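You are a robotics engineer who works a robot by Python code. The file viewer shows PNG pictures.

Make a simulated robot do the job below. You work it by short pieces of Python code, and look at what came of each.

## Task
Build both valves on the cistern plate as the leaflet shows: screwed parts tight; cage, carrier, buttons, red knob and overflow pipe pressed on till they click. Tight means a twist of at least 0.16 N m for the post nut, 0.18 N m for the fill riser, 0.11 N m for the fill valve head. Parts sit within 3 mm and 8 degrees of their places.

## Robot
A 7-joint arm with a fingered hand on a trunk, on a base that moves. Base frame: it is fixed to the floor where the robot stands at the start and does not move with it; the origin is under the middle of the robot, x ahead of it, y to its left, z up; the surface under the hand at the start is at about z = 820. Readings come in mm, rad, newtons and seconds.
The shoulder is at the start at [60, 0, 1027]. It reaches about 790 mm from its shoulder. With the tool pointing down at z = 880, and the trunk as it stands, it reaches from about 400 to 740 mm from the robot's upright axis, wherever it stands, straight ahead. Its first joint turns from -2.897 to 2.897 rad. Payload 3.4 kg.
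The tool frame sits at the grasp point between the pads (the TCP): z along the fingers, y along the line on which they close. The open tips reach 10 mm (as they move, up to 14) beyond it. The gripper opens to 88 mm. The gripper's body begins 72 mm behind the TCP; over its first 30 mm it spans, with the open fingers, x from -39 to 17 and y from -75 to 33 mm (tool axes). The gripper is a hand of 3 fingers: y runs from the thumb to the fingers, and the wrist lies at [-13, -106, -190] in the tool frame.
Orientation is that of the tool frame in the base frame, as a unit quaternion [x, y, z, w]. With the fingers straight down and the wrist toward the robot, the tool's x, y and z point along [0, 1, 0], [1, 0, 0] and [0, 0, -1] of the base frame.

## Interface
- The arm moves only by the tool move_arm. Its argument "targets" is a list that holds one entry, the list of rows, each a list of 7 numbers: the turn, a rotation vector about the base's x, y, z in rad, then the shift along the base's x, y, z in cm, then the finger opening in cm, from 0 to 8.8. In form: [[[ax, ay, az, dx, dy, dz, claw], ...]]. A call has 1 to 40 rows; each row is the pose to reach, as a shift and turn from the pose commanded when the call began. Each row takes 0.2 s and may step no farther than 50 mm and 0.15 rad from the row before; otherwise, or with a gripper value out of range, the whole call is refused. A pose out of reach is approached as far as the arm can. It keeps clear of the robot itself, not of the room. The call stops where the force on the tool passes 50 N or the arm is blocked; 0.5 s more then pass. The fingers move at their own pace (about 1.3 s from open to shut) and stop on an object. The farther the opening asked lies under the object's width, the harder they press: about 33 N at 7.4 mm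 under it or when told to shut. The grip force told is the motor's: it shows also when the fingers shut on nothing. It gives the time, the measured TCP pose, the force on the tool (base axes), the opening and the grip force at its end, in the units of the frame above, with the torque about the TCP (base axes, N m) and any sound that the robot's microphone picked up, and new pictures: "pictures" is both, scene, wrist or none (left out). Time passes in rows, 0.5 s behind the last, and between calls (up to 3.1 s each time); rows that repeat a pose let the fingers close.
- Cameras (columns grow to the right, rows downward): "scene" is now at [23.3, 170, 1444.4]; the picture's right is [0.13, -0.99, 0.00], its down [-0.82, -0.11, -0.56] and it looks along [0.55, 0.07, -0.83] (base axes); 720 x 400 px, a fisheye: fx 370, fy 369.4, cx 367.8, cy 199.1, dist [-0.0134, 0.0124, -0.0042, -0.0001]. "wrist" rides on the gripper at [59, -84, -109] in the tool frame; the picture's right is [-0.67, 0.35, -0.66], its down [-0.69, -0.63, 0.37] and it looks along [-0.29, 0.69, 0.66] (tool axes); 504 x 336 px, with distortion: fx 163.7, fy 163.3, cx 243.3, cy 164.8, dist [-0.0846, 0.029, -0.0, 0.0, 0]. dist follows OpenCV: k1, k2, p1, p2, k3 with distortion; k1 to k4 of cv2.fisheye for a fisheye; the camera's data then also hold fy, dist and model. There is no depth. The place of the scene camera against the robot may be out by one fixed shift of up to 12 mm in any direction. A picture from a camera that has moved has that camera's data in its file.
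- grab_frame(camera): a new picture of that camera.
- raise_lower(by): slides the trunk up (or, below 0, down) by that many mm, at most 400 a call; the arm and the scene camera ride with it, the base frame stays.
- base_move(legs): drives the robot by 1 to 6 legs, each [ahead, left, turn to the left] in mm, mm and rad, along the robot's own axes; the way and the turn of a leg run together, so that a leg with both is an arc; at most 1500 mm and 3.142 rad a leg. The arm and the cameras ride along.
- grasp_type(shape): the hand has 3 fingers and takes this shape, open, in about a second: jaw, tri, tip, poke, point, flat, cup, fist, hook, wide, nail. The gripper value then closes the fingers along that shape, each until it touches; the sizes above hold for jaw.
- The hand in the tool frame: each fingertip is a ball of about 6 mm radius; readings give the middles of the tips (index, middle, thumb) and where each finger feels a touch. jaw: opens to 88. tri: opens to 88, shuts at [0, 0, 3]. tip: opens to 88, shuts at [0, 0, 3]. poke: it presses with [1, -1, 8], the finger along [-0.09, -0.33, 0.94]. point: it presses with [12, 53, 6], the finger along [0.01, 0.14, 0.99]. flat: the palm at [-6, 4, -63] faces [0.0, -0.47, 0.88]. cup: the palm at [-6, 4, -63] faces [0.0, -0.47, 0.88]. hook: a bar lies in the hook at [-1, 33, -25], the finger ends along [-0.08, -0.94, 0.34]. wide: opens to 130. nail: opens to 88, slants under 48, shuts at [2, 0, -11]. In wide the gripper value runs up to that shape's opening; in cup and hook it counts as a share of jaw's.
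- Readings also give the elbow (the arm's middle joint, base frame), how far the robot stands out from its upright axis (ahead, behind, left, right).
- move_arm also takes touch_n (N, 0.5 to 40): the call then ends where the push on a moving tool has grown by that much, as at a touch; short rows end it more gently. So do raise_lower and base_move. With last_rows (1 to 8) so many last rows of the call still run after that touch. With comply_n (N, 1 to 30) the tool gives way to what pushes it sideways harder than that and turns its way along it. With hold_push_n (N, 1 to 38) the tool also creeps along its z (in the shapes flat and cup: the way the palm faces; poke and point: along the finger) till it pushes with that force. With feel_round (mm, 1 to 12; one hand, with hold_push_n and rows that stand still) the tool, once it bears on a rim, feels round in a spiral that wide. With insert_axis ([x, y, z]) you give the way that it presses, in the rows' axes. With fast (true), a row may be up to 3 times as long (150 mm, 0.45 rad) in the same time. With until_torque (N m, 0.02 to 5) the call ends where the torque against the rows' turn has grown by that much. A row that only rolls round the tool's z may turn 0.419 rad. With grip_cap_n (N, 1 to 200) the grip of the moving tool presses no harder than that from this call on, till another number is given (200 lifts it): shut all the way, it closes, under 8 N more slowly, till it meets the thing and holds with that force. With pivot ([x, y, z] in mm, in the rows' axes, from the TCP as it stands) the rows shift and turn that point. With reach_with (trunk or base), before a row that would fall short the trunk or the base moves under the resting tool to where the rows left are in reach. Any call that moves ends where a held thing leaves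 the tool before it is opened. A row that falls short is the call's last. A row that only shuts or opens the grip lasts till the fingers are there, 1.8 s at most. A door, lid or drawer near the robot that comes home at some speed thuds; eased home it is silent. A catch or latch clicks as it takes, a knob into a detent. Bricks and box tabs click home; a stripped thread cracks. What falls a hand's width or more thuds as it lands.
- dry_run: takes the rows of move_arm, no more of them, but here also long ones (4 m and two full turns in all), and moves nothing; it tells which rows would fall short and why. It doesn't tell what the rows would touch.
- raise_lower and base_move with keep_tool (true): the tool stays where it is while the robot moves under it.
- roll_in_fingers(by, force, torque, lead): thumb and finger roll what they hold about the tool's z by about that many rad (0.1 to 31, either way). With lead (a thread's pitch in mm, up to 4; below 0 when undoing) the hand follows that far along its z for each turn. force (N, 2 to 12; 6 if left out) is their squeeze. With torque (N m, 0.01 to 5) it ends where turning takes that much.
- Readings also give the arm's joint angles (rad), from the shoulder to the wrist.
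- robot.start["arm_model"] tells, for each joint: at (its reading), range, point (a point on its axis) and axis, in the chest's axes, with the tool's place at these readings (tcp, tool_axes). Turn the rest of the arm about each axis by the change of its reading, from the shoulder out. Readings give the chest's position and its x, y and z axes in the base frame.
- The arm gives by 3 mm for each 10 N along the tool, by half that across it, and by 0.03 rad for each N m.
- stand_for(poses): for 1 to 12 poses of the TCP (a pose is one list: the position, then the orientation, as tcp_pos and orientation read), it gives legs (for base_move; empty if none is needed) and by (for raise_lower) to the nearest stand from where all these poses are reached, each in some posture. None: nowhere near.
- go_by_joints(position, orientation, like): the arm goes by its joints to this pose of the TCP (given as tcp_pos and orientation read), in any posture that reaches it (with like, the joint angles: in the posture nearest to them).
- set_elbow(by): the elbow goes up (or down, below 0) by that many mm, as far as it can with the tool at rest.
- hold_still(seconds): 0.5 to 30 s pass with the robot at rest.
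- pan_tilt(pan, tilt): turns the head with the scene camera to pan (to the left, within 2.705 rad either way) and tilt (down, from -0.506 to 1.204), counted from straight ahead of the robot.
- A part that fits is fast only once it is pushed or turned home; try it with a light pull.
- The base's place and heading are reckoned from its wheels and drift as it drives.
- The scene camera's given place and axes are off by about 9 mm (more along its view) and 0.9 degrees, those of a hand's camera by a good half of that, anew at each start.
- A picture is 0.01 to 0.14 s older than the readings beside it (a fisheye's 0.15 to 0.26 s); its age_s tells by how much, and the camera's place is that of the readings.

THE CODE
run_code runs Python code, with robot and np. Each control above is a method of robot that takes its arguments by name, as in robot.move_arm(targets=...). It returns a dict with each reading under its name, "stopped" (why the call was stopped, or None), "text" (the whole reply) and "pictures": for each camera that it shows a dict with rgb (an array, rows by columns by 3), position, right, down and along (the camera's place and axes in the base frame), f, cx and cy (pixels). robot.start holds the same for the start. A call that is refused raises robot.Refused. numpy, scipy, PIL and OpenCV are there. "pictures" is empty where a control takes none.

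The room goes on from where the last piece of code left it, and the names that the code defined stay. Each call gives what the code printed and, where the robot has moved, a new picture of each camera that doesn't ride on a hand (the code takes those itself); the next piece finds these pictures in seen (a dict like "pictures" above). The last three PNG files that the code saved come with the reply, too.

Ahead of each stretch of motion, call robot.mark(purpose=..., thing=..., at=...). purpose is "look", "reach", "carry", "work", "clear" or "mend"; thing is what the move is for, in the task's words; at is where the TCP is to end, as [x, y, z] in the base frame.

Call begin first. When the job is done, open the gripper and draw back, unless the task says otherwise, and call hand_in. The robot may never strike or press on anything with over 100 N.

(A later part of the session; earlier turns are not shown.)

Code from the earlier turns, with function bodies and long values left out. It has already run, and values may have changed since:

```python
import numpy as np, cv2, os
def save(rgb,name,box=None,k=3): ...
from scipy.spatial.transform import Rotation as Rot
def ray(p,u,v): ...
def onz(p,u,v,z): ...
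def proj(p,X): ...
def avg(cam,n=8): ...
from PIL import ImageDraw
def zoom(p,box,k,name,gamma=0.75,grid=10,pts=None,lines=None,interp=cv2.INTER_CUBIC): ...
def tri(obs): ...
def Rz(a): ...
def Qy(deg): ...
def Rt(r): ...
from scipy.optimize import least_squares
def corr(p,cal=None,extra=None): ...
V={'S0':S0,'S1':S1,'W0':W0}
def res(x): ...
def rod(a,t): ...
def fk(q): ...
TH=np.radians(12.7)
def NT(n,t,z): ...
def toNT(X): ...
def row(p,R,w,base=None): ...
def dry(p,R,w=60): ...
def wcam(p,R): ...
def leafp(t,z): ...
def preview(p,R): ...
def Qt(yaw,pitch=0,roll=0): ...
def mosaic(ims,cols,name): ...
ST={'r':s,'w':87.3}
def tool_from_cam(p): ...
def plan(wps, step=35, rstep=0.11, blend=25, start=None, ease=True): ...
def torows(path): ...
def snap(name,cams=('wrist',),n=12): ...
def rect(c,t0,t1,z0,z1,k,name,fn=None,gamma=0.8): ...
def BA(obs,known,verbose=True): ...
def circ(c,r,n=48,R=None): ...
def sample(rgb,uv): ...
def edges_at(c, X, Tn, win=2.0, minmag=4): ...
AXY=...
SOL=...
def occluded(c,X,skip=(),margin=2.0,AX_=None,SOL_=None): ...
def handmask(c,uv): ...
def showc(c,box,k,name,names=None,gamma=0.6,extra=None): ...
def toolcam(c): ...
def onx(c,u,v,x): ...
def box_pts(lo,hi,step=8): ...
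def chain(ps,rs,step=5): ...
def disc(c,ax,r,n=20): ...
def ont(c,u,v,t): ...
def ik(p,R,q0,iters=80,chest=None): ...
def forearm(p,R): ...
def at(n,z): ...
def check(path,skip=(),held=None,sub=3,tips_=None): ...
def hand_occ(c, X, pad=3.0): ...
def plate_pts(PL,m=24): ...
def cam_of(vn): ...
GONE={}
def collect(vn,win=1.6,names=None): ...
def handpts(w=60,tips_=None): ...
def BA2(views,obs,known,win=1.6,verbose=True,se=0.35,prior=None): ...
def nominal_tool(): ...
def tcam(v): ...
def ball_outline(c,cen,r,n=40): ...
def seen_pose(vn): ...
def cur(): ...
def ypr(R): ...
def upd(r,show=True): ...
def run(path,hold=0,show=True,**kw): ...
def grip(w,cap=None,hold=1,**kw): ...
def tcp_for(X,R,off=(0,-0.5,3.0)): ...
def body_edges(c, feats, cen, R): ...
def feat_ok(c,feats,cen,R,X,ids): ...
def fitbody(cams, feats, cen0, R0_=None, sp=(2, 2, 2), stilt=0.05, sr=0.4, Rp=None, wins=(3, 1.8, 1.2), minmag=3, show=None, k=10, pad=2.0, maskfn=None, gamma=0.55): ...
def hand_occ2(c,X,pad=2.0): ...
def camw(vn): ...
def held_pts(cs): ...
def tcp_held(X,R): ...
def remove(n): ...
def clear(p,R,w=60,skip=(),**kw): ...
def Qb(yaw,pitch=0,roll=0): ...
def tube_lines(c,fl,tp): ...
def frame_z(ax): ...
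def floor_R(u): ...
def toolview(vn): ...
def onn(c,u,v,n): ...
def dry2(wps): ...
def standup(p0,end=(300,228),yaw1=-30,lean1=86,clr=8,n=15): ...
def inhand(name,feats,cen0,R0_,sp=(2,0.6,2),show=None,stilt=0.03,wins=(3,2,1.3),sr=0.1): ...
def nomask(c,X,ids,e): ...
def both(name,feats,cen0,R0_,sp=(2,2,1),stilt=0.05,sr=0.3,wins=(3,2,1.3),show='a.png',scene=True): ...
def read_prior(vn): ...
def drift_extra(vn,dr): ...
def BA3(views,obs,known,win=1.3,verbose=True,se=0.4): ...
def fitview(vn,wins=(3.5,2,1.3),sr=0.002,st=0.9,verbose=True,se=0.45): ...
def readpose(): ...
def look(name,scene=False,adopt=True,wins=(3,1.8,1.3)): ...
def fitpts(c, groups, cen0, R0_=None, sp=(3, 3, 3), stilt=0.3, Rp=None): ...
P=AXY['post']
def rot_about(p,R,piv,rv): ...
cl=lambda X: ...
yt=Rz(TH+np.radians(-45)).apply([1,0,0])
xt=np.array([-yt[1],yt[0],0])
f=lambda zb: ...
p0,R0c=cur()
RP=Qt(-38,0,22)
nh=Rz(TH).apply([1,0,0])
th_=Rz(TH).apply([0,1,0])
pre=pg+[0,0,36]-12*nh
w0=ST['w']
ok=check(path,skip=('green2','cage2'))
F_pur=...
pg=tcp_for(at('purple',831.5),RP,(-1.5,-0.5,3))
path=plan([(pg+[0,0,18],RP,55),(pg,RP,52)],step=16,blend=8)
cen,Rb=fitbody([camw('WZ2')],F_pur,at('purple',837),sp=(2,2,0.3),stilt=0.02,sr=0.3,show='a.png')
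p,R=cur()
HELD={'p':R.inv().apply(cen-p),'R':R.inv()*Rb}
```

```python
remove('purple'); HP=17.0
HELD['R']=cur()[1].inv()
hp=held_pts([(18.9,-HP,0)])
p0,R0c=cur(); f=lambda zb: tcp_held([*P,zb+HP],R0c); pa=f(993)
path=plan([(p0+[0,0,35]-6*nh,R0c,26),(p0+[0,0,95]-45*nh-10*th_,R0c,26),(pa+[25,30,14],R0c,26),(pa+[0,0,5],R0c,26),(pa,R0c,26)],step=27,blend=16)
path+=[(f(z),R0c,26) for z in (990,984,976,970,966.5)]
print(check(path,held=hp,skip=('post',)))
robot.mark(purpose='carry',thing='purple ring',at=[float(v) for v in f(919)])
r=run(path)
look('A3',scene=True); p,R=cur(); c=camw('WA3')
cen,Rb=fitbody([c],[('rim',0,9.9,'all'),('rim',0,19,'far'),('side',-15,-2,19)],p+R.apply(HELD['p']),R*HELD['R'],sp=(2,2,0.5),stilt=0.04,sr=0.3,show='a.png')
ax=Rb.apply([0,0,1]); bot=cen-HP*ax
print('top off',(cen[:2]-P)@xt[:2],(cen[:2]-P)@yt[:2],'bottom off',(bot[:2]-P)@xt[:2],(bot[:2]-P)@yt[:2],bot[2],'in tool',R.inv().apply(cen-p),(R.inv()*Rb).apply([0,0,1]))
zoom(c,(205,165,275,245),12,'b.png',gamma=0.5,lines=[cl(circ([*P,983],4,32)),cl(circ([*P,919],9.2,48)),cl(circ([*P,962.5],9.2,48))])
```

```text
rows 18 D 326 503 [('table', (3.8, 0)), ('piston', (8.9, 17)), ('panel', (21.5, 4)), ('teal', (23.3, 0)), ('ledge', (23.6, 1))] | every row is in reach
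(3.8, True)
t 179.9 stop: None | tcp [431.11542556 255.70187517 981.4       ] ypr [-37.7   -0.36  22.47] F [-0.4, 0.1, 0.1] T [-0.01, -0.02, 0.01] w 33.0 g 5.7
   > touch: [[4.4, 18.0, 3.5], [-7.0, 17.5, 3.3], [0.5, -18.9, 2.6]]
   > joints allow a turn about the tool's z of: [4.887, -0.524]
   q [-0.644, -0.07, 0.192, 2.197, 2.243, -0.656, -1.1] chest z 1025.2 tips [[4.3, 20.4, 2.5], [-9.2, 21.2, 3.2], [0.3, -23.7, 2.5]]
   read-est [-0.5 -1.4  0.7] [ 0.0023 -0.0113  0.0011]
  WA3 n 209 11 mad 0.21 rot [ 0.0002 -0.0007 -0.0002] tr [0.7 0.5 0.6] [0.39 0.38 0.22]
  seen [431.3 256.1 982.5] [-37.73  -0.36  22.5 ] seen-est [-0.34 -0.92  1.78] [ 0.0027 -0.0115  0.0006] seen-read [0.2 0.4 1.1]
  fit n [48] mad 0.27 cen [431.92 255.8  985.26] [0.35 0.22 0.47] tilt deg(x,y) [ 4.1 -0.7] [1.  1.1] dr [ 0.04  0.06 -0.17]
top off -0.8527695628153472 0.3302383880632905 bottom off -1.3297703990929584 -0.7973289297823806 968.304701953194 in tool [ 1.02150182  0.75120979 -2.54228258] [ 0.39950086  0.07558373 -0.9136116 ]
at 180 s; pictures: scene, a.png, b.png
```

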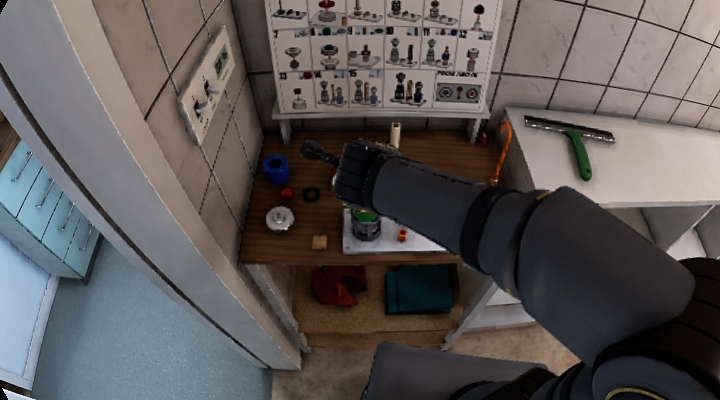

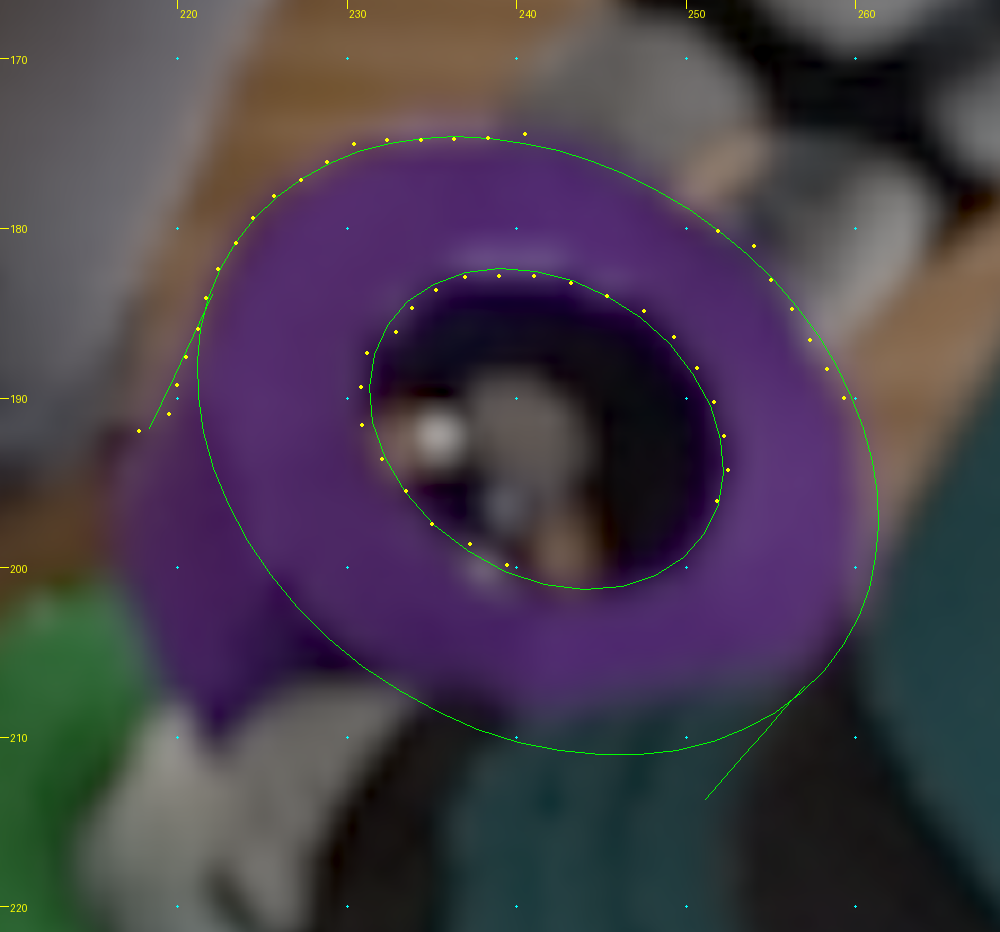

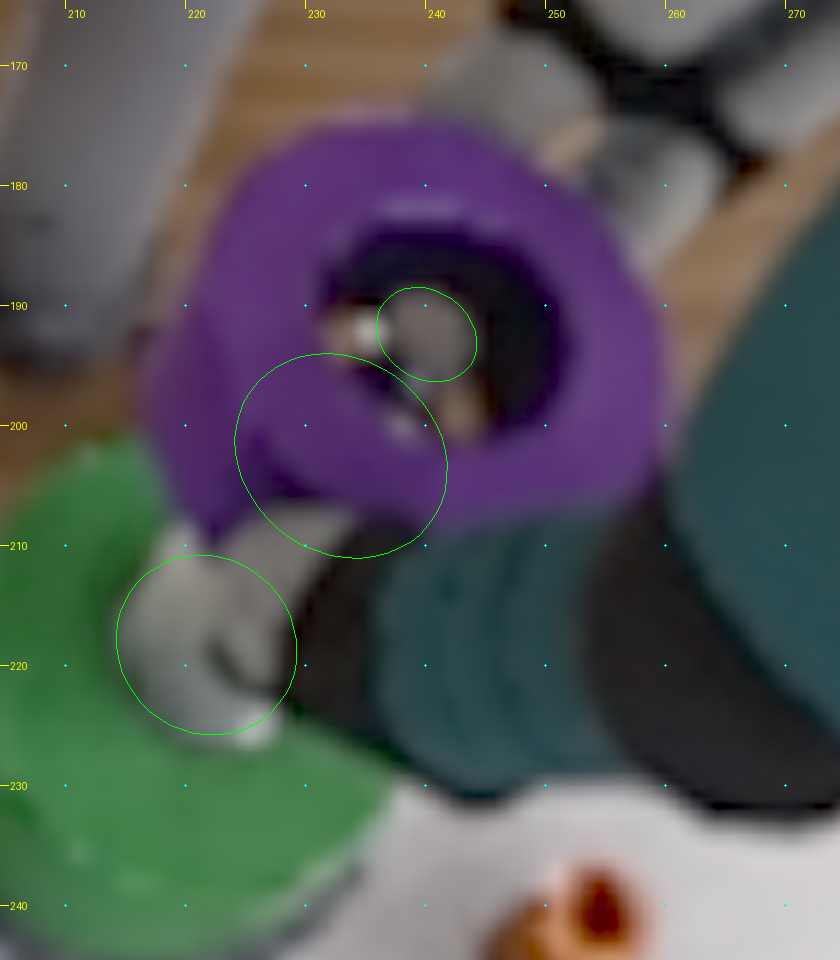

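```python
p0,R0c=cur(); axc=np.array([0.056,-0.012,1]); axc/=np.linalg.norm(axc)
p1,R1=rot_about(p0,R0c,cen,np.cross(axc,[0,0,1.])); p1=p1+0.45*xt-0.3*yt
path=[(p1+[0,0,-d],R1,26) for d in (2,4.2,6.2,8.2,11,15,21,28,35,41,45,47.5,49.5,51.5,53)]
r=run(path,touch_n=2.5)
look('B3',scene=True); p,R=cur(); print('ring bottom',p+R.apply(HELD['p'])-[0,0,HP])
zoom(V['WB3'],(180,120,300,270),6,'b.png',gamma=0.6)
```

```text
t 183.5 stop: stopped in row 14: the force on the tool changed by as much as was asked; the commanded pose now lies on the row's line, as far along as the tool got | tcp [431.31542556 258.10187517 934.5       ] ypr [-37.63  -3.41  23.33] F [-0.3, -0.1, -0.3] T [0.02, -0.01, 0.0] w 30.4 g 6.0
   > touch: [[5.1, 17.0, 3.1], [-7.4, 16.1, 3.7], [0.0, -18.7, 2.7]]
   > joints allow a turn about the tool's z of: [5.061, -0.349]
   > stopped in row 14: the force on the tool changed by as much as was asked; the commanded pose now lies on the row's line, as far along as the tool got
   q [-0.642, 0.038, 0.227, 2.286, 1.892, -0.609, -0.71] chest z 1025.2 tips [[4.3, 20.4, 2.5], [-8.5, 20.3, 3.5], [-0.9, -23.9, 3.3]]
  WB3 n 194 11 mad 0.2 rot [0.0017 0.0008 0.0007] tr [ 1.9 -0.7  0.3] [0.34 0.35 0.26]
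  seen [432.3 256.7 934.4] [-37.65  -3.3   23.45] seen-est [ 1.03 -1.39 -0.05] [ 0.0027  0.0009 -0.0004] seen-read [ 1.  -1.4 -0.1]
ring bottom [432.65487984 256.36308108 920.24302404]
at 184 s; pictures: scene, b.png
```

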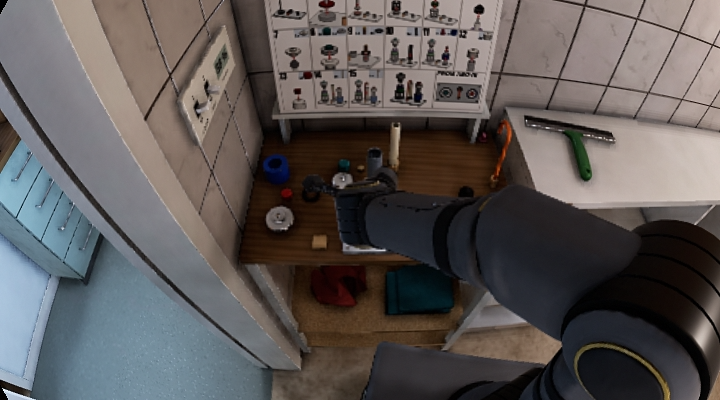

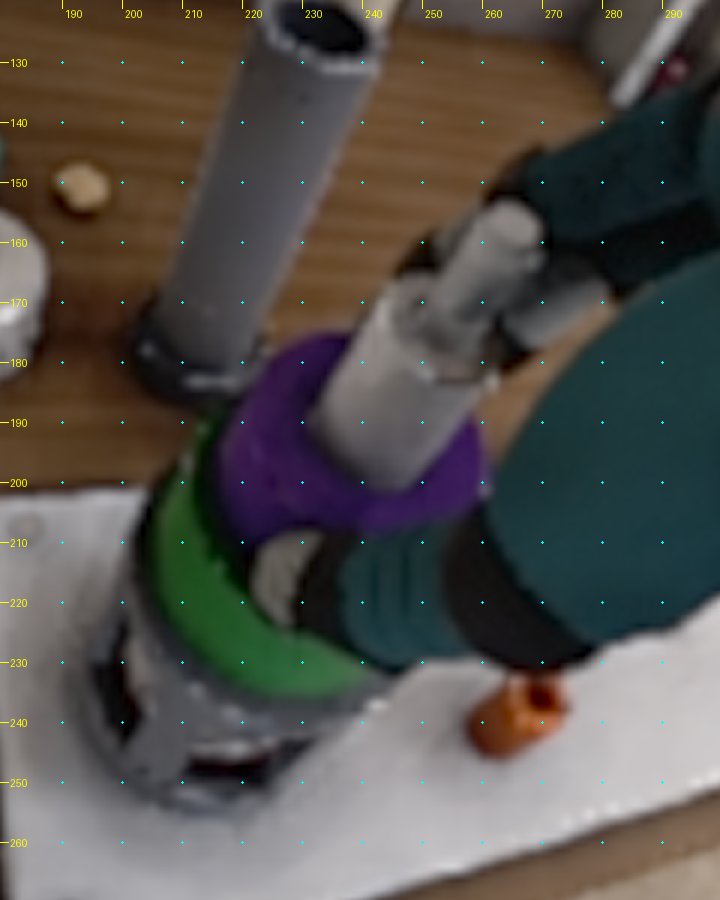

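```python
SOL['purple2']=[(19,919,937)]; AXY['purple2']=P.copy()
def crops(name,xy,zs,r,n=8,size=340,gamma=0.5,kinds='WS',lines=None,out='a.png',cols=4,only=None):
    L=[]
    for vn in (only or V):
        if vn[0] not in kinds or name in GONE.get(vn,()): continue
        try: c=cam_of(vn)
        except Exception: continue
        X=np.vstack([circ([*xy,z],r,16) for z in zs])
        d=((X-c['position'])@c['along']); 
        if d.min()<30 or (d/np.linalg.norm(X-c['position'],axis=1)).min()<0.5: continue
        uv=proj(c,X); lo=uv.min(0)-2; hi=uv.max(0)+2
        if lo.min()<0 or hi[0]>c['rgb'].shape[1] or hi[1]>c['rgb'].shape[0]: continue
        try:
            if not only and hand_occ2(c,X,0).mean()>0.3: continue
        except Exception: pass
        L.append(((hi-lo).max(),vn,c,lo,hi))
    if not only: L.sort(key=lambda t:-t[0])
    ims=[]
    for s,vn,c,lo,hi in L[:n]:
        Ls=None
        if lines: Ls=[(lambda u:np.vstack([u,u[:1]]))(proj(c,circ([*xy,z],r_,48))) for z,r_ in lines]
        im=zoom(c,(*lo,*hi),size/s,None,gamma=gamma,grid=0 if not only else 10,lines=Ls); ImageDraw.Draw(im).text((2,im.height-12),vn,fill=(255,255,0)); ims.append(im)
    mosaic(ims,cols,out); return [t[1] for t in L[:n]]
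print(crops('nut',AXY['nut'],(820,845),20,n=12))
print({k:(np.round(V[k]['state']['head pan, tilt'],2) if 'head pan, tilt' in V[k].get('state',{}) else None) for k in V if k[0]=='S'})
```

```text
['WA', 'SH2', 'SA', 'S1', 'S0', 'SM', 'WK2', 'WB', 'WJ', 'WJ2', 'WI2', 'WL']
{'S0': array([0.13, 0.98]), 'S1': array([0.13, 0.98]), 'SA': array([0.13, 0.72]), 'SB': array([0.13, 0.72]), 'SC': array([0.13, 0.72]), 'SD': array([0.13, 0.72]), 'SF': array([0.13, 0.72]), 'SJ': array([0.13, 0.72]), 'SK': array([0.13, 0.72]), 'SL': array([0.35, 1.2 ]), 'SM': array([0.35, 1.2 ]), 'SN': array([0.35, 1.2 ]), 'SU': array([0.35, 1.2 ]), 'SU2': array([0.35, 1.2 ]), 'SY': array([0.35, 1.2 ]), 'SH2': array([0.35, 1.2 ]), 'SI2': array([0.35, 1.2 ]), 'SJ2': array([0.35, 1.2 ]), 'SK2': array([0.35, 1.2 ]), 'SL2': array([0.2 , 0.92]), 'SN2': array([0.2 , 0.92]), 'SP2': array([0.2 , 0.92]), 'SR2': array([0.2 , 0.92]), 'SS2': array([0.2 , 0.92]), 'ST2': array([0.2 , 0.92]), 'SV2': array([0.2 , 0.92]), 'SW2': array([0.2 , 0.92]), 'SX2': array([0.2 , 0.92]), 'SY2': array([0.2 , 0.92]), 'SA3': array([0.2 , 0.92]), 'SB3': array([0.2 , 0.92])}
at 184 s; pictures: a.png
```

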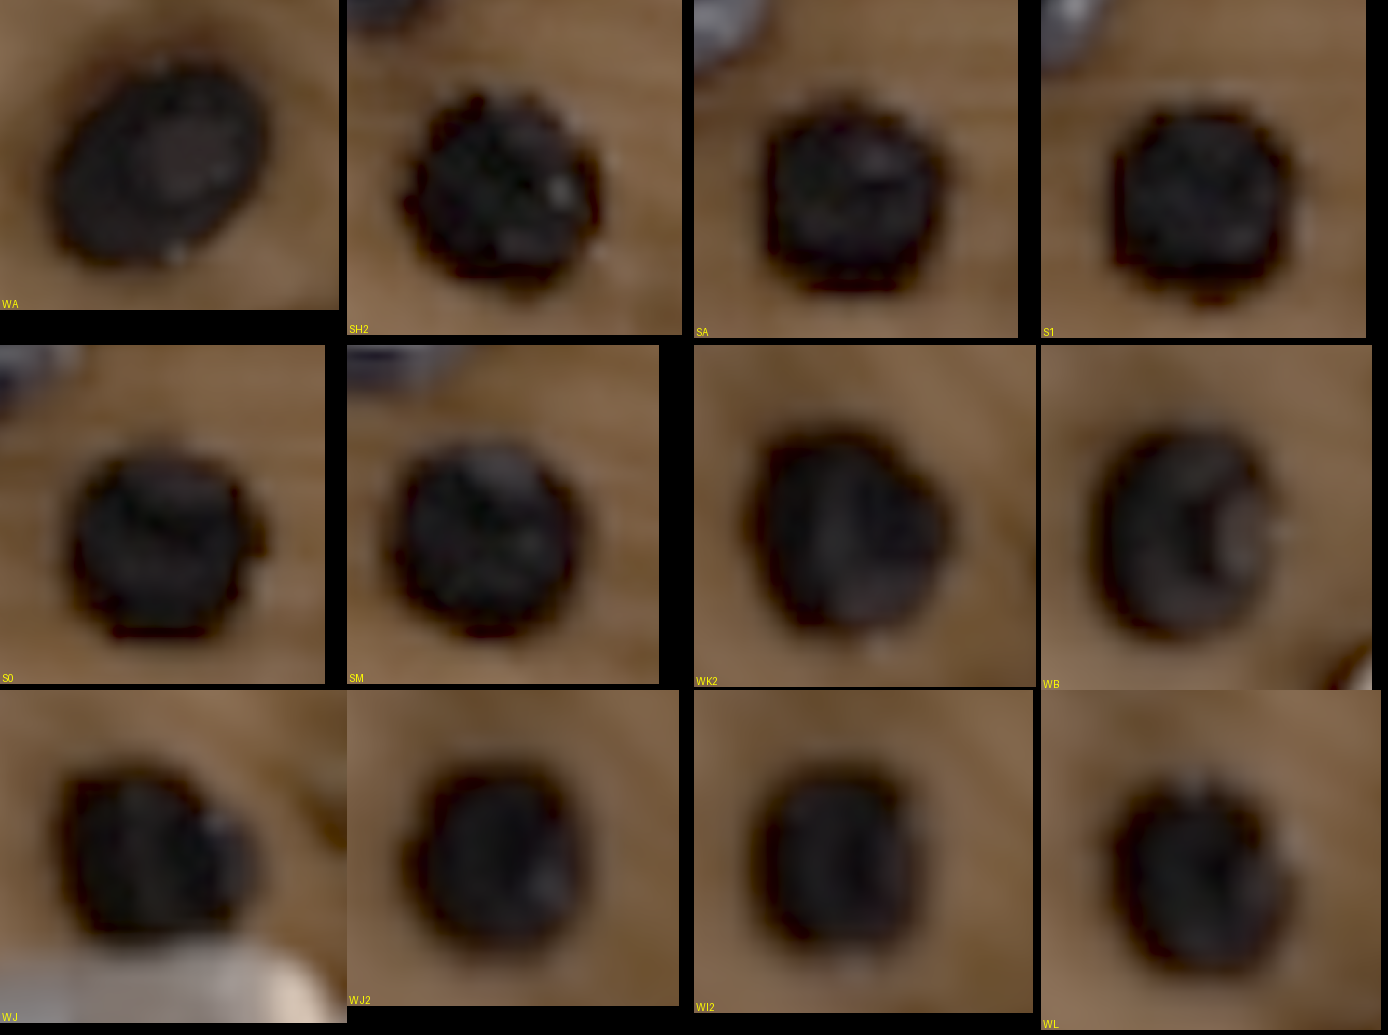

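```python
cs=[cam_of(v) for v in ('WA','WK2','WB','WJ','SH2','SM','SA')]
from scipy.spatial import ConvexHull
def silfit(cs,cyls,xy0,free,win=(2.5,1.5,1.2),show='a.png',sig=None,size=340):
    # cyls: list of [r,z0,z1]; silhouette of the union, fitted to the picture edges
    x0=np.r_[xy0,np.ravel(cyls)].astype(float); idx=[0,1]+[2+i for i in free]; sig=np.array(sig if sig is not None else [3]*len(idx),float)
    def geo(x): v=x0.copy(); v[idx]=x; return v[:2],v[2:].reshape(-1,3)
    def hulls(c,x):
        xy,C=geo(x); H=[]
        for r,z0,z1 in C:
            X=np.vstack([circ([*xy,z0],r,48),circ([*xy,z1],r,48)]); uv=proj(c,X); H.append(uv[ConvexHull(uv).vertices])
        return H
    def sd(H,q):
        return np.min([[-cv2.pointPolygonTest(h.astype(np.float32),(float(a),float(b)),True) for a,b in q] for h in H],axis=0)
    x=x0[idx].copy()
    from scipy.ndimage import map_coordinates
    for w in win:
        E=[]
        for c in cs:
            H=hulls(c,x); pts=[]; im=np.asarray(c['rgb'],float)
            for h in H:
                hh=np.vstack([h,h[:1]]); s=np.r_[0,np.cumsum(np.linalg.norm(np.diff(hh,axis=0),axis=1))]; u=np.arange(0,s[-1],1.2)
                f=lambda u:np.c_[np.interp(u%s[-1],s,hh[:,0]),np.interp(u%s[-1],s,hh[:,1])]
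                q=f(u); t=f(u+0.7)-f(u-0.7); t/=np.linalg.norm(t,axis=1)[:,None]; n=np.c_[t[:,1],-t[:,0]]
                ok=sd(H,q)>-0.05
                for a,b in zip(q[ok],n[ok]):
                    k=np.arange(-w,w+.01,.1); sm=lambda o:np.stack([map_coordinates(im[...,ch],[a[1]+b[1]*(k+o),a[0]+b[0]*(k+o)],order=1) for ch in range(3)],1)
                    g=np.linalg.norm(sm(.5)-sm(-.5),axis=1); g2=np.maximum(g-0.6*g.max(),0); i=g.argmax()
                    if 0<i<len(k)-1 and g[i]>6: pts.append(a+b*(k*g2).sum()/g2.sum())
            E.append(np.array(pts))
        fn=lambda x:np.concatenate([sd(hulls(c,x),e)/0.4 for c,e in zip(cs,E) if len(e)]+[(x-x0[idx])/sig])
        so=least_squares(fn,x,loss='soft_l1',diff_step=None,x_scale=1.0,jac=lambda x:np.stack([(fn(x+0.1*np.eye(len(x))[i])-fn(x-0.1*np.eye(len(x))[i]))/0.2 for i in range(len(x))],1)); x=so.x
    xy,C=geo(x); print('  xy',xy.round(2),'cyls',C.round(1).tolist(),'sd',np.sqrt(np.diag(np.linalg.inv(so.jac.T@so.jac))).round(2),'mad',np.median(np.abs(so.fun))*.4)
    ims=[]
    for c,e in zip(cs,E):
        H=hulls(c,x); uv=np.vstack(H); lo=uv.min(0)-4; hi=uv.max(0)+4
        Ls=[(lambda u:np.vstack([u,u[:1]]))(proj(c,circ([*xy,z1],r,48))) for r,z0,z1 in C]+[np.vstack([h,h[:1]]) for h in H]
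        ims.append(zoom(c,(*lo,*hi),size/(hi-lo).max(),None,gamma=0.5,grid=0,lines=Ls))
    if show: mosaic(ims,min(len(ims),1400//size),show)
    return xy,C
xy,C=silfit(cs,[[14,820,833],[7,833,840]],AXY['nut'],[0,2,3,5])
zoom(V['SA'],(290,60,540,230),5.5,'b.png',grid=0,gamma=1)
```

```text
  xy [561.81  69.21] cyls [[16.1, 820.0, 834.3], [7.8, 833.0, 843.9]] sd [0.11 0.09 0.08 0.3  0.47 0.5 ] mad 0.19111396955198567
at 184 s; pictures: a.png, b.png
```

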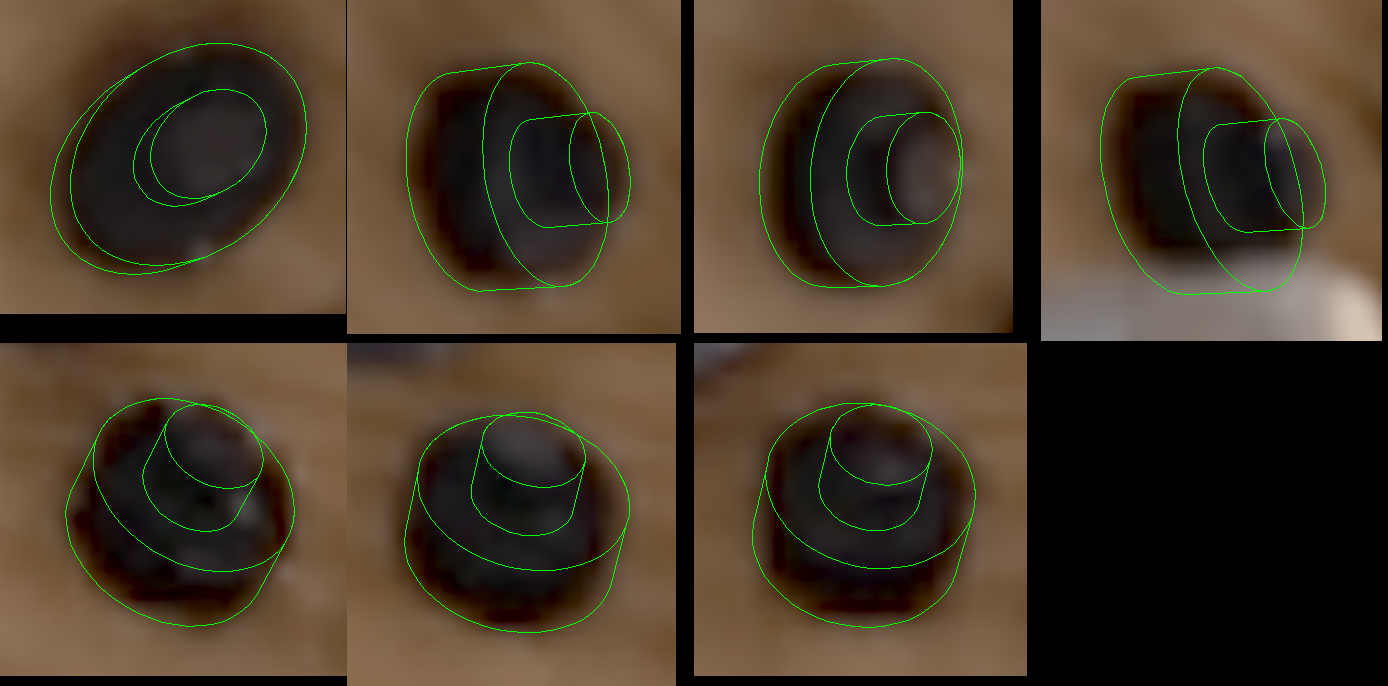

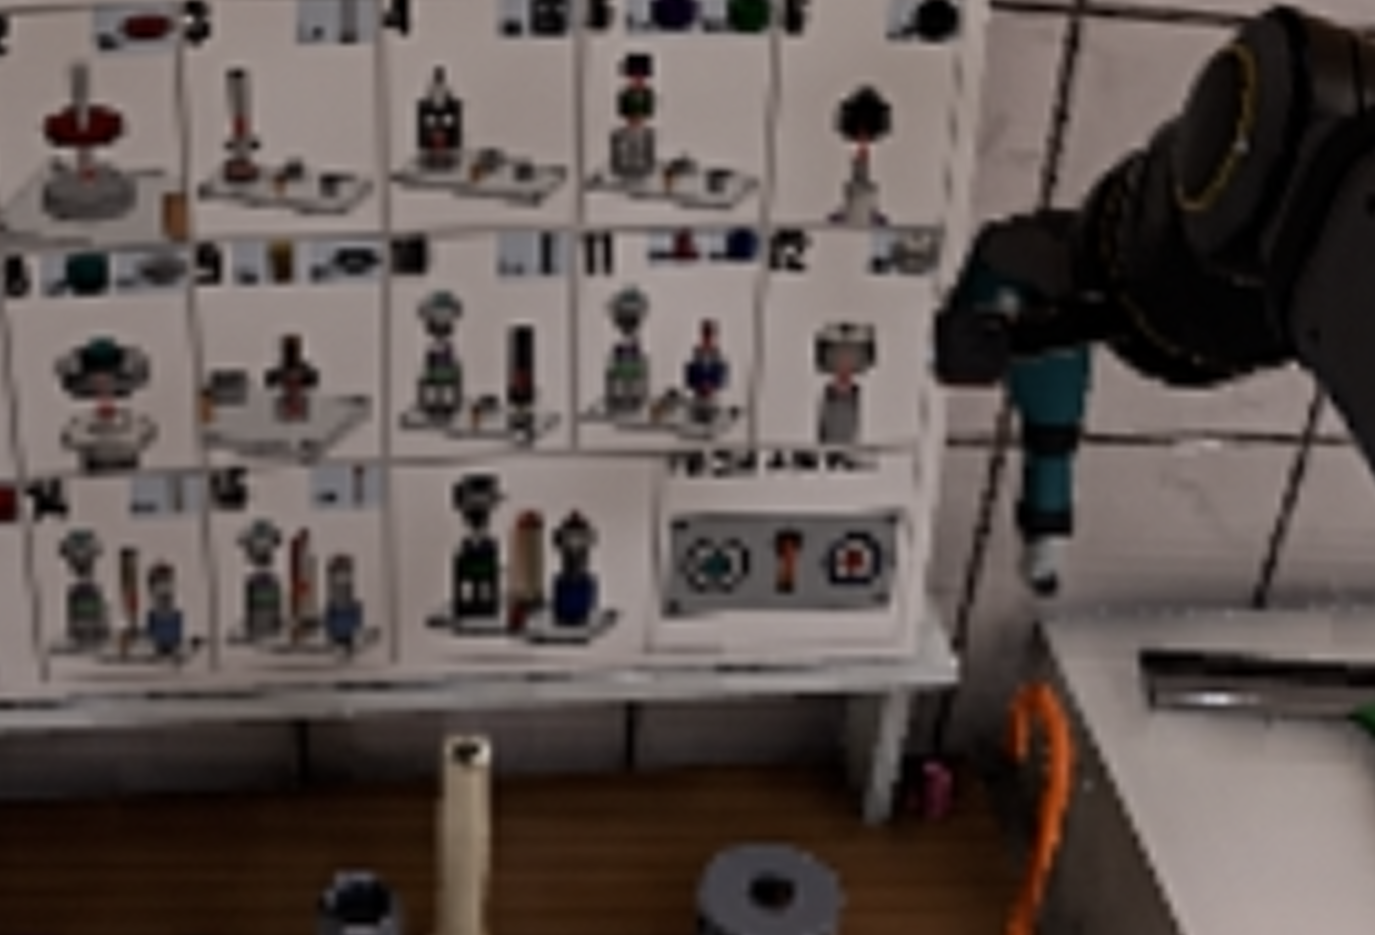

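```python
AXY['nut']=xy.copy(); SOL['nut']=[(15.8,820,834.3),(7.8,834,844)]
p0,R0c=cur()
for yaw in (-30,-15,0,15,30):
    R=Qt(yaw); pg=tcp_for(at('nut',828),R,(-1.5,0,3)); pp=tcp_for([*P,993],R,(-1.5,0,3))
    wps=[(p0+[0,0,80],R0c,50),(pg+[0,0,40],R,50),(pg,R,50),(pp+[0,0,10],R,50),(pp,R,50)]+[(tcp_for([*P,990],Qt(yaw-a),(-1.5,0,3)),Qt(yaw-a),50) for a in range(45,361,45)]
    print(yaw,clear(pg,R,50,skip=('nut',)),dry2(wps))
```

```text
-30 ([('table', 1.5), ('plate', 18.5), ('under', 22.5)], 369) would fall short: row 8, 9, 10, 11 (row 8: joint 5, 6 at its end (1 is at the shoulder); short by 1.0 mm and 0.663 rad; another posture of the arm reaches the last pose; with reach_with the robot looks for a place from which the rows are in reach)
-15 ([('table', 1.5), ('under', 22.5), ('plate', 24.8)], 361) would fall short: row 8, 9, 10, 11, 12 (row 8: joint 5, 6 at its end (1 is at the shoulder); short by 0.0 mm and 0.401 rad; another posture of the arm reaches the last pose; with reach_with the robot looks for a place from which the rows are in reach)
0 ([('table', 1.5), ('under', 22.5), ('hookbase', 27.5)], 363) would fall short: row 8, 9, 10, 11, 12 (row 8: joint 5, 6 at its end (1 is at the shoulder); short by 1.0 mm and 0.14 rad; another posture of the arm reaches the last pose; with reach_with the robot looks for a place from which the rows are in reach)
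15 ([('table', 1.5), ('chrome', 21.1), ('under', 22.5)], 374) would fall short: row 9, 10, 11, 12 (row 9: joint 5, 6 at its end (1 is at the shoulder); short by 1.0 mm and 0.663 rad; another posture of the arm reaches the last pose; with reach_with the robot looks for a place from which the rows are in reach)
30 ([('table', 1.5), ('chrome', 13.6), ('under', 22.5)], 393) would fall short: row 3, 9, 10, 11, 12, 13 (row 3: joint 7 at its end (1 is at the shoulder); short by 39.0 mm and 0.035 rad; another posture of the arm reaches the last pose; with reach_with the robot looks for a place from which the rows are in reach)
at 184 s; pictures: scene
```

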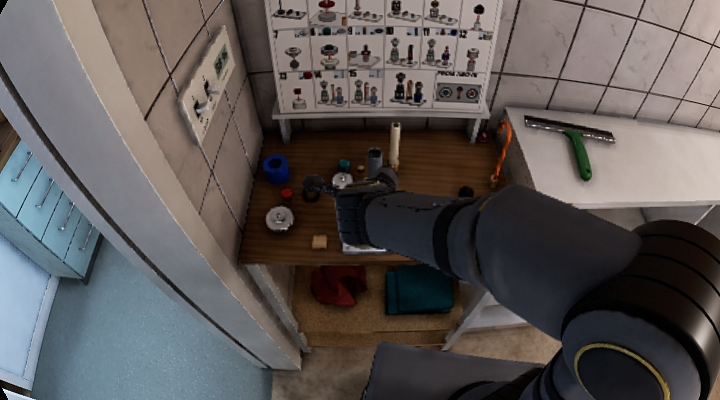

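```python
print(robot.start['arm_model']); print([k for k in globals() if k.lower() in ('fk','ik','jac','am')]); print(ST['r']['text'])
```

```text
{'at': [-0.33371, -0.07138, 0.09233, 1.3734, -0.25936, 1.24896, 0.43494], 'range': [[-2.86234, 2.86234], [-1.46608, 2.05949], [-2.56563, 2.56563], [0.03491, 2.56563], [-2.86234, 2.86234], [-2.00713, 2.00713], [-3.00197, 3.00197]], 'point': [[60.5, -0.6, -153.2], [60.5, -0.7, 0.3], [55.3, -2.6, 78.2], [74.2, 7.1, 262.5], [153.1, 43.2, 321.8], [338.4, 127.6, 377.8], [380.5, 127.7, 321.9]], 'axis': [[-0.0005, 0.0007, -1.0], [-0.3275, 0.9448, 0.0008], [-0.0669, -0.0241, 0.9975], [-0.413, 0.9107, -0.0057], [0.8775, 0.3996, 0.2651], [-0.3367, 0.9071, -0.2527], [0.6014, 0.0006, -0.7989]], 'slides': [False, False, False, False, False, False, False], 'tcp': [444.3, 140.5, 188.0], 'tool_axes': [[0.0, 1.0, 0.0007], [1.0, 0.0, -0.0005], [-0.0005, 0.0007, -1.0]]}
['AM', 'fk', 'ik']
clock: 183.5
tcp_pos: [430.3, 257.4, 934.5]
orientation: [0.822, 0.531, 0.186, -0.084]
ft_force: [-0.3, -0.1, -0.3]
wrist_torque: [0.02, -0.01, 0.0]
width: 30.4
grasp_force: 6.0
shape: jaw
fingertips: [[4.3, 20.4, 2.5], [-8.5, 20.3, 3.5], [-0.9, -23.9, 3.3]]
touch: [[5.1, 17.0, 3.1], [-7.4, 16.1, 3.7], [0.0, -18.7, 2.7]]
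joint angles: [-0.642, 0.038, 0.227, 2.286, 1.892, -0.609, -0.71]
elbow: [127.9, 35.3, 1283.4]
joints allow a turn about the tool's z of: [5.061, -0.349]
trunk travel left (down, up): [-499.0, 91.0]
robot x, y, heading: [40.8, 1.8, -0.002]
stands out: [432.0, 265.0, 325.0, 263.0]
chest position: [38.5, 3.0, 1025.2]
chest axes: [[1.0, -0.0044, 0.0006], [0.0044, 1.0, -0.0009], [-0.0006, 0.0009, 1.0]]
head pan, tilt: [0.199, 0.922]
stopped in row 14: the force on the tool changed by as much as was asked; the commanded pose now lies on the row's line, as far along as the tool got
at 184 s; pictures: none, as the robot has not moved
```

```python
q0=np.array(ST['r']['joint angles']); ch0=np.array(ST['r']['chest position'])
def sweep(xy,z,chest,q0,y0=-38,pr=True):
    out={}
    q,ok,_=ik(tcp_for([*xy,z],Qt(y0),(-1.5,0,3)),Qt(y0),q0,chest=chest); qs=q
    for sg in (1,-1):
        q=qs; last=y0
        for a in range(0,400,10):
            R=Qt(y0+sg*a); q,ok,_=ik(tcp_for([*xy,z],R,(-1.5,0,3)),R,q,chest=chest)
            if not ok: break
            last=y0+sg*a; out[last]=q
    ks=sorted(out); 
    if pr: print('range',ks[0],ks[-1],[ (k,out[k].round(2).tolist()) for k in (ks[0],ks[len(ks)//2],ks[-1])])
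    return out
for dz in (0,45,89):
    print(dz); o=sweep(P,990,ch0+[0,0,dz],q0)
print('other branch'); q1=q0.copy(); q1[4]-=np.pi; q1[5]*=-1; q1[6]+=np.pi
for dz in (0,89): o=sweep(P,990,ch0+[0,0,dz],q1,y0=0)
print('inlet')
for dz in (0,89): 
    o=sweep(AXY['inlet'],945,ch0+[0,0,dz],q0); o=sweep(AXY['inlet'],945,ch0+[0,0,dz],q1,y0=0)
```

```text
0
range -118 12 [(-118, [-0.82, 0.68, -0.04, 1.08, 2.84, -1.95, -0.55]), (-48, [-0.77, 0.22, 0.15, 1.75, 2.42, -1.24, -1.34]), (12, [-0.7, -0.06, -0.01, 2.08, 2.82, -0.51, -2.65])]
45
range -118 12 [(-118, [-0.82, 0.71, -0.03, 1.17, 2.85, -1.83, -0.51]), (-48, [-0.78, 0.28, 0.15, 1.83, 2.37, -1.15, -1.24]), (12, [-0.65, 0.02, 0.04, 2.16, 2.7, -0.37, -2.51])]
89
range -118 12 [(-118, [-0.82, 0.76, -0.03, 1.23, 2.86, -1.72, -0.47]), (-48, [-0.79, 0.36, 0.14, 1.87, 2.32, -1.06, -1.13]), (12, [-0.6, 0.11, 0.1, 2.21, 2.41, -0.25, -2.22])]
other branch
range -120 170 [(-120, [-0.82, 0.69, -0.05, 1.06, -0.28, 1.96, 2.61]), (30, [-0.68, -0.05, -0.09, 2.07, 0.19, 0.49, -0.3]), (170, [-0.52, 0.75, 0.06, 0.96, 0.29, 1.99, -2.57])]
range -140 190 [(-140, [-0.76, 0.85, -0.05, 1.09, -0.09, 1.84, 2.94]), (30, [-0.1, 0.13, 0.5, 2.2, 0.19, 0.19, -0.34]), (190, [-0.58, 0.87, 0.08, 1.05, 0.09, 1.85, -2.89])]
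inlet
range -138 -8 [(-138, [-0.49, 0.57, -0.01, 1.4, 2.86, -1.76, -0.44]), (-68, [-0.58, 0.17, 0.04, 1.97, 2.41, -1.14, -1.19]), (-8, [-0.49, -0.11, -0.09, 2.3, 2.6, -0.39, -2.38])]
range -160 170 [(-160, [-0.45, 0.64, -0.07, 1.29, -0.07, 1.85, 2.96]), (10, [-0.71, -0.12, -0.42, 2.29, 0.07, 0.32, -0.18]), (170, [-0.26, 0.65, 0.05, 1.27, 0.13, 1.85, -2.88])]
range -138 172 [(-138, [-0.48, 0.71, 0.0, 1.48, 2.86, -1.55, -0.37]), (22, [0.04, 0.16, 0.25, 2.35, 1.38, 0.21, -1.73]), (172, [-0.26, 0.79, 0.07, 1.35, 0.1, 1.64, -2.93])]
range -160 150 [(-160, [-0.44, 0.77, -0.05, 1.37, -0.07, 1.63, 2.99]), (0, [-0.38, 0.12, -0.04, 2.39, -1.73, 0.07, 1.83]), (150, [-0.19, 0.74, 0.05, 1.42, -2.86, -1.55, 0.45])]
at 184 s; pictures: none, as the robot has not moved
```

```python
p0,R0c=cur(); RN=Qt(10)
pg=tcp_for(at('nut',828),RN,(-1.5,0,3)); pre=pg+[0,0,42]
pa=p0+[0,0,66]-6*xt
qa_,ok,_=ik(pa,R0c,q0); print(qa_.round(2),ok)
for yaw in (-10,0,10,20):
    Rn=Qt(yaw); 
    for qq in (q0,np.array([-0.2,0.4,0,2,0,0.3,0])):
        qb,ok,_=ik(tcp_for(at('nut',870),Rn),Rn,qq); print(yaw,qb.round(2),ok)
qb,ok,_=ik(pre,RN,np.array([-0.2,0.4,0,2,0,0.3,0]))
def jpath(qa_,qb,n,w):
    out=[]
    for u in np.linspace(0,1,n+1)[1:]:
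        q=qa_+(qb-qa_)*u; tp,tR,_,_=fk(q); out.append((tp+ch0,Rot.from_matrix(tR),w,q))
    return out
for p,R,w,q in jpath(qa_,qb,10,50): print(p.round(),ypr(R),clear(p,R,w,top=2),q[4:].round(2))
```

```text
[-0.69 -0.12  0.17  2.21  2.2  -0.69 -1.07] True
-10 [ 0.11  0.35  0.27  2.02  2.34 -0.19 -2.32] True
-10 [-0.28  0.34 -0.16  2.02 -0.06  0.14  0.16] True
0 [ 0.55  0.44  0.72  2.01  2.24 -0.21 -2.51] True
0 [ 0.1   0.35  0.21  2.01  0.13  0.14 -0.27] True
10 [-0.2   0.37 -0.18  1.98  1.02  0.32 -1.25] True
10 [ 0.38  0.4   0.47  1.98  0.28  0.2  -0.65] True
20 [-0.15  0.4  -0.17  1.93  1.06  0.45 -1.46] True
20 [ 0.53  0.47  0.6   1.93  0.35  0.29 -0.93] True
[ 466.  246. 1004.] [-34.18  -9.18  23.43] ([('post', 7.6), ('piston', 28.5)], 325) [ 2.   -0.6  -1.03]
[ 497.  239. 1004.] [-29.81 -13.81  22.24] ([('post', 28.7), ('piston', 36.6)], 330) [ 1.81 -0.51 -0.99]
[ 522.  231. 1000.] [-24.63 -17.01  20.01] ([('riser', 48.0), ('post', 51.7)], 336) [ 1.62 -0.42 -0.95]
[543. 220. 991.] [-18.88 -18.65  17.01] ([('riser', 38.6), ('ovf', 50.1)], 341) [ 1.43 -0.33 -0.9 ]
[558. 207. 977.] [-12.91 -18.69  13.6 ] ([('ovf', 35.0), ('riser', 40.6)], 346) [ 1.24 -0.25 -0.86]
[568. 189. 960.] [ -7.09 -17.2   10.16] ([('ovf', 29.1), ('ledge', 42.6)], 351) [ 1.04 -0.16 -0.82]
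[574. 167. 940.] [ -1.75 -14.35   6.99] ([('ledge', 40.4), ('ovf', 43.4)], 357) [ 0.85 -0.07 -0.77]
[574. 140. 918.] [  2.93 -10.38   4.23] ([('ledge', 43.8), ('leaf0', 48.0)], 362) [ 0.66  0.02 -0.73]
[570. 107. 895.] [ 6.85 -5.52  1.92] ([('nut', 47.1), ('ledge', 54.1)], 367) [ 0.47  0.11 -0.69]
[561.  71. 873.] [ 9.99  0.01 -0.01] ([('nut', 29.1), ('hookbase', 29.5)], 372) [ 0.28  0.19 -0.65]
at 184 s; pictures: none, as the robot has not moved
```

```python
JP=jpath(qa_,qb,10,50)
w0=ST['w']; ST['w']=50
wps=[(p0+[0,0,40]-8*xt,R0c,52),(pa+[0,0,4],R0c,52),(np.array([500,205,1008.]),JP[3][1],52),(np.array([552,110,935.]),JP[7][1],52),(pre,RN,52)]
path=[(p0,R0c,50)]+plan(wps,step=34,blend=22,start=(p0,R0c)); ST['w']=w0
print(check(path,skip=('purple2','green2')))
for yaw1 in (10,60,100):
    ex=[(pg,RN,50),(tcp_for([*P,1000],Qt(yaw1),(-1.5,0,3)),Qt(yaw1),50)]+[(tcp_for([*P,990],Qt(a),(-1.5,0,3)),Qt(a),50) for a in range(yaw1,-125,-40)]
    print(yaw1,len(path),dry2(path+ex))
```

```text
rows 15 D 303 372 [('piston', (6.9, 0)), ('post', (11.4, 0)), ('hookbase', (29.5, 14)), ('nut', (29.8, 14)), ('cage2', (29.9, 0))] | every row is in reach
(6.9, True)
10 15 every row is in reach
60 15 every row is in reach
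100 15 every row is in reach
at 184 s; pictures: scene
```

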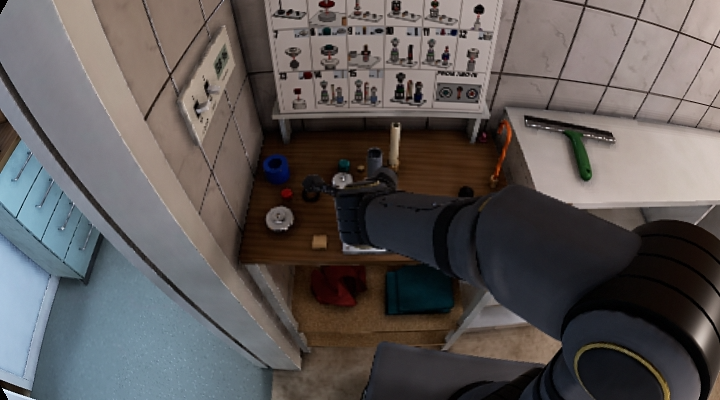

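```python
robot.mark(purpose='reach',thing='post nut',at=[float(v) for v in pg])
r=run(path)
look('C3',scene=True); c=camw('WC3')
xy,C=silfit([c]+[cam_of(v) for v in ('WK2','WB')],[[15.8,820,834.3],[7.8,833,843.9]],AXY['nut'],[0,2,3,5],size=450)
zoom(V['WC3'],(0,0,504,336),2.5,'b.png',grid=50,gamma=0.6)
```

```text
t 188.6 stop: None | tcp [559.11542556  70.90187517 874.5       ] ypr [ 9.78  0.13 -0.22] F [0.2, 0.3, -0.8] T [0.0, 0.02, 0.0] w 52.3 g 0.1
   > joints allow a turn about the tool's z of: [2.967, -2.443]
   q [-0.134, 0.358, -0.093, 1.997, 0.949, 0.284, -1.197] chest z 1025.4 tips [[5.0, 32.0, 2.2], [-9.7, 30.6, 2.7], [-0.2, -31.9, 3.0]]
   read-est [-2.1  0.3  1.5] [-0.0044  0.0005 -0.0038]
  WC3 n 144 5 mad 0.24 rot [ 0.0009 -0.0012  0.0001] tr [-0.8 -0.2 -0.5] [0.23 0.2  0.13]
  seen [558.6  71.4 873.4] [ 9.84  0.03 -0.23] seen-est [-2.58  0.75  0.38] [-0.0039 -0.0011 -0.0029] seen-read [-0.5  0.5 -1.1]
  xy [561.65  69.19] cyls [[16.0, 820.0, 835.0], [7.5, 833.0, 844.0]] sd [0.15 0.09 0.11 0.35 0.65 0.7 ] mad 0.11530789727688054
at 189 s; pictures: scene, a.png, b.png
```

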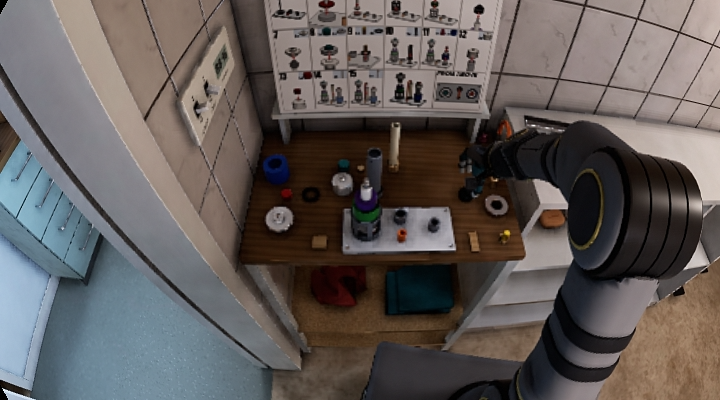

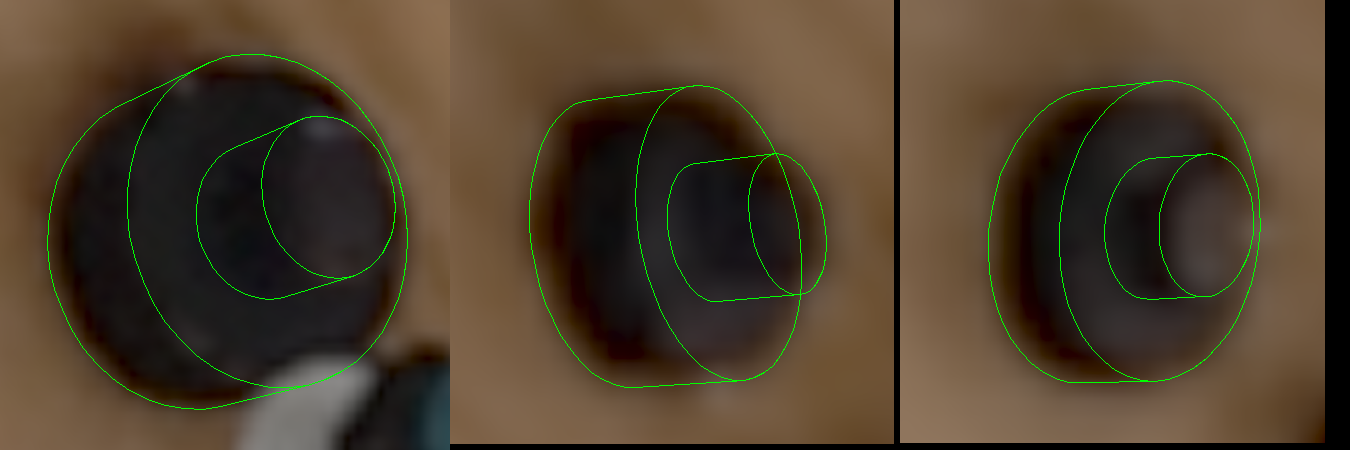

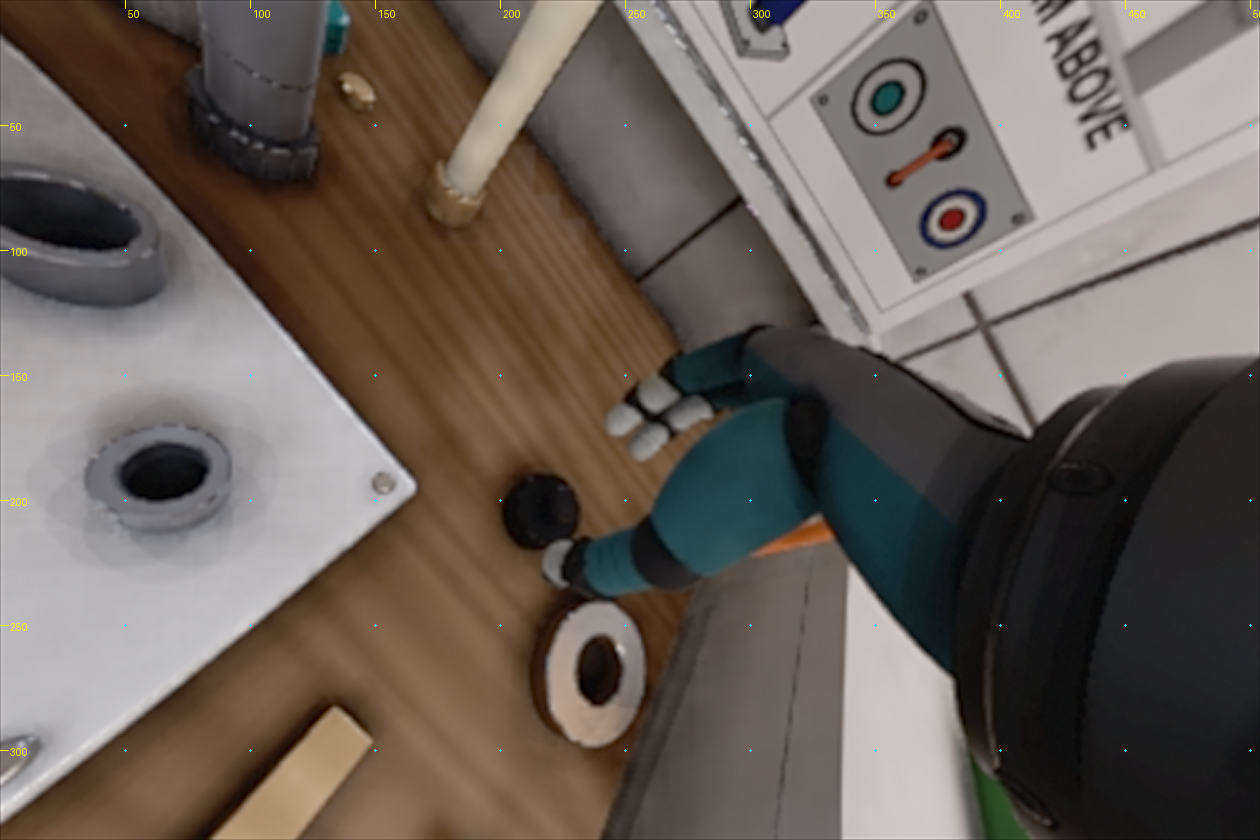

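```python
AXY['nut']=xy.copy()
pg=tcp_for(at('nut',828),RN,(-1.8,0,3))
path=plan([(pg+[0,0,16],RN,48),(pg,RN,46)],step=16,blend=8); print(check(path,skip=('nut',)))
r=run(path)
r=grip(20,cap=6,hold=0)
look('D3'); c=camw('WD3')
zoom(c,(205,160,275,225),14,'a.png',gamma=0.4,lines=[cl(circ(at('nut',z),r_,48)) for z,r_ in ((835,15.8),(820,15.8),(844,7.5))])
```

```text
rows 4 D 368 369 [('table', (1.5, 3)), ('under', (22.5, 3)), ('chrome', (24.3, 3)), ('hookbase', (29.9, 2)), ('hook2', (36.9, 0))] | every row is in reach
(1.5, True)
t 190.0 stop: None | tcp [562.31542556  70.00187517 831.8       ] ypr [10.36 -0.03  0.16] F [-0.6, -0.3, -0.3] T [-0.01, -0.01, -0.01] w 45.4 g 0.0
   > joints allow a turn about the tool's z of: [0.349, -2.618]
   q [0.068, 0.482, 0.12, 1.986, 1.187, 0.187, -1.506] chest z 1026.9 tips [[5.1, 27.7, 2.4], [-10.2, 29.1, 2.7], [-0.2, -28.9, 2.5]]
   read-est [ 1.4 -0.8  0.8] [0.0028 0.0006 0.0062]
t 191.3 stop: None | tcp [562.21542556  70.00187517 831.6       ] ypr [10.36 -0.03  0.16] F [0.4, -0.2, -0.5] T [-0.03, 0.01, -0.01] w 27.6 g 5.8
   > mean force: [0.03, 0.12, 0.03]
   > touch: [[3.3, 16.0, 3.1], [-7.0, 15.6, 2.1], [-1.1, -14.9, 2.3]]
   > joints allow a turn about the tool's z of: [0.349, -2.618]
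   q [0.07, 0.482, 0.122, 1.986, 1.187, 0.187, -1.508] chest z 1026.9 tips [[5.7, 19.2, 3.5], [-10.1, 19.4, 2.9], [-0.9, -20.2, 2.0]]
   read-est [ 1.3 -0.8  0.6] [0.0028 0.0006 0.0062]
  WD3 n 120 5 mad 0.21 rot [ 0.0007  0.0001 -0.0024] tr [ 0.5 -0.1 -0.3] [0.17 0.14 0.11]
  seen [562.6  70.  831.1] [10.15 -0.02  0.21] seen-est [ 1.68 -0.89  0.13] [0.0034 0.0011 0.0027] seen-read [ 0.4 -0.  -0.5]
at 191 s; pictures: scene, a.png
```

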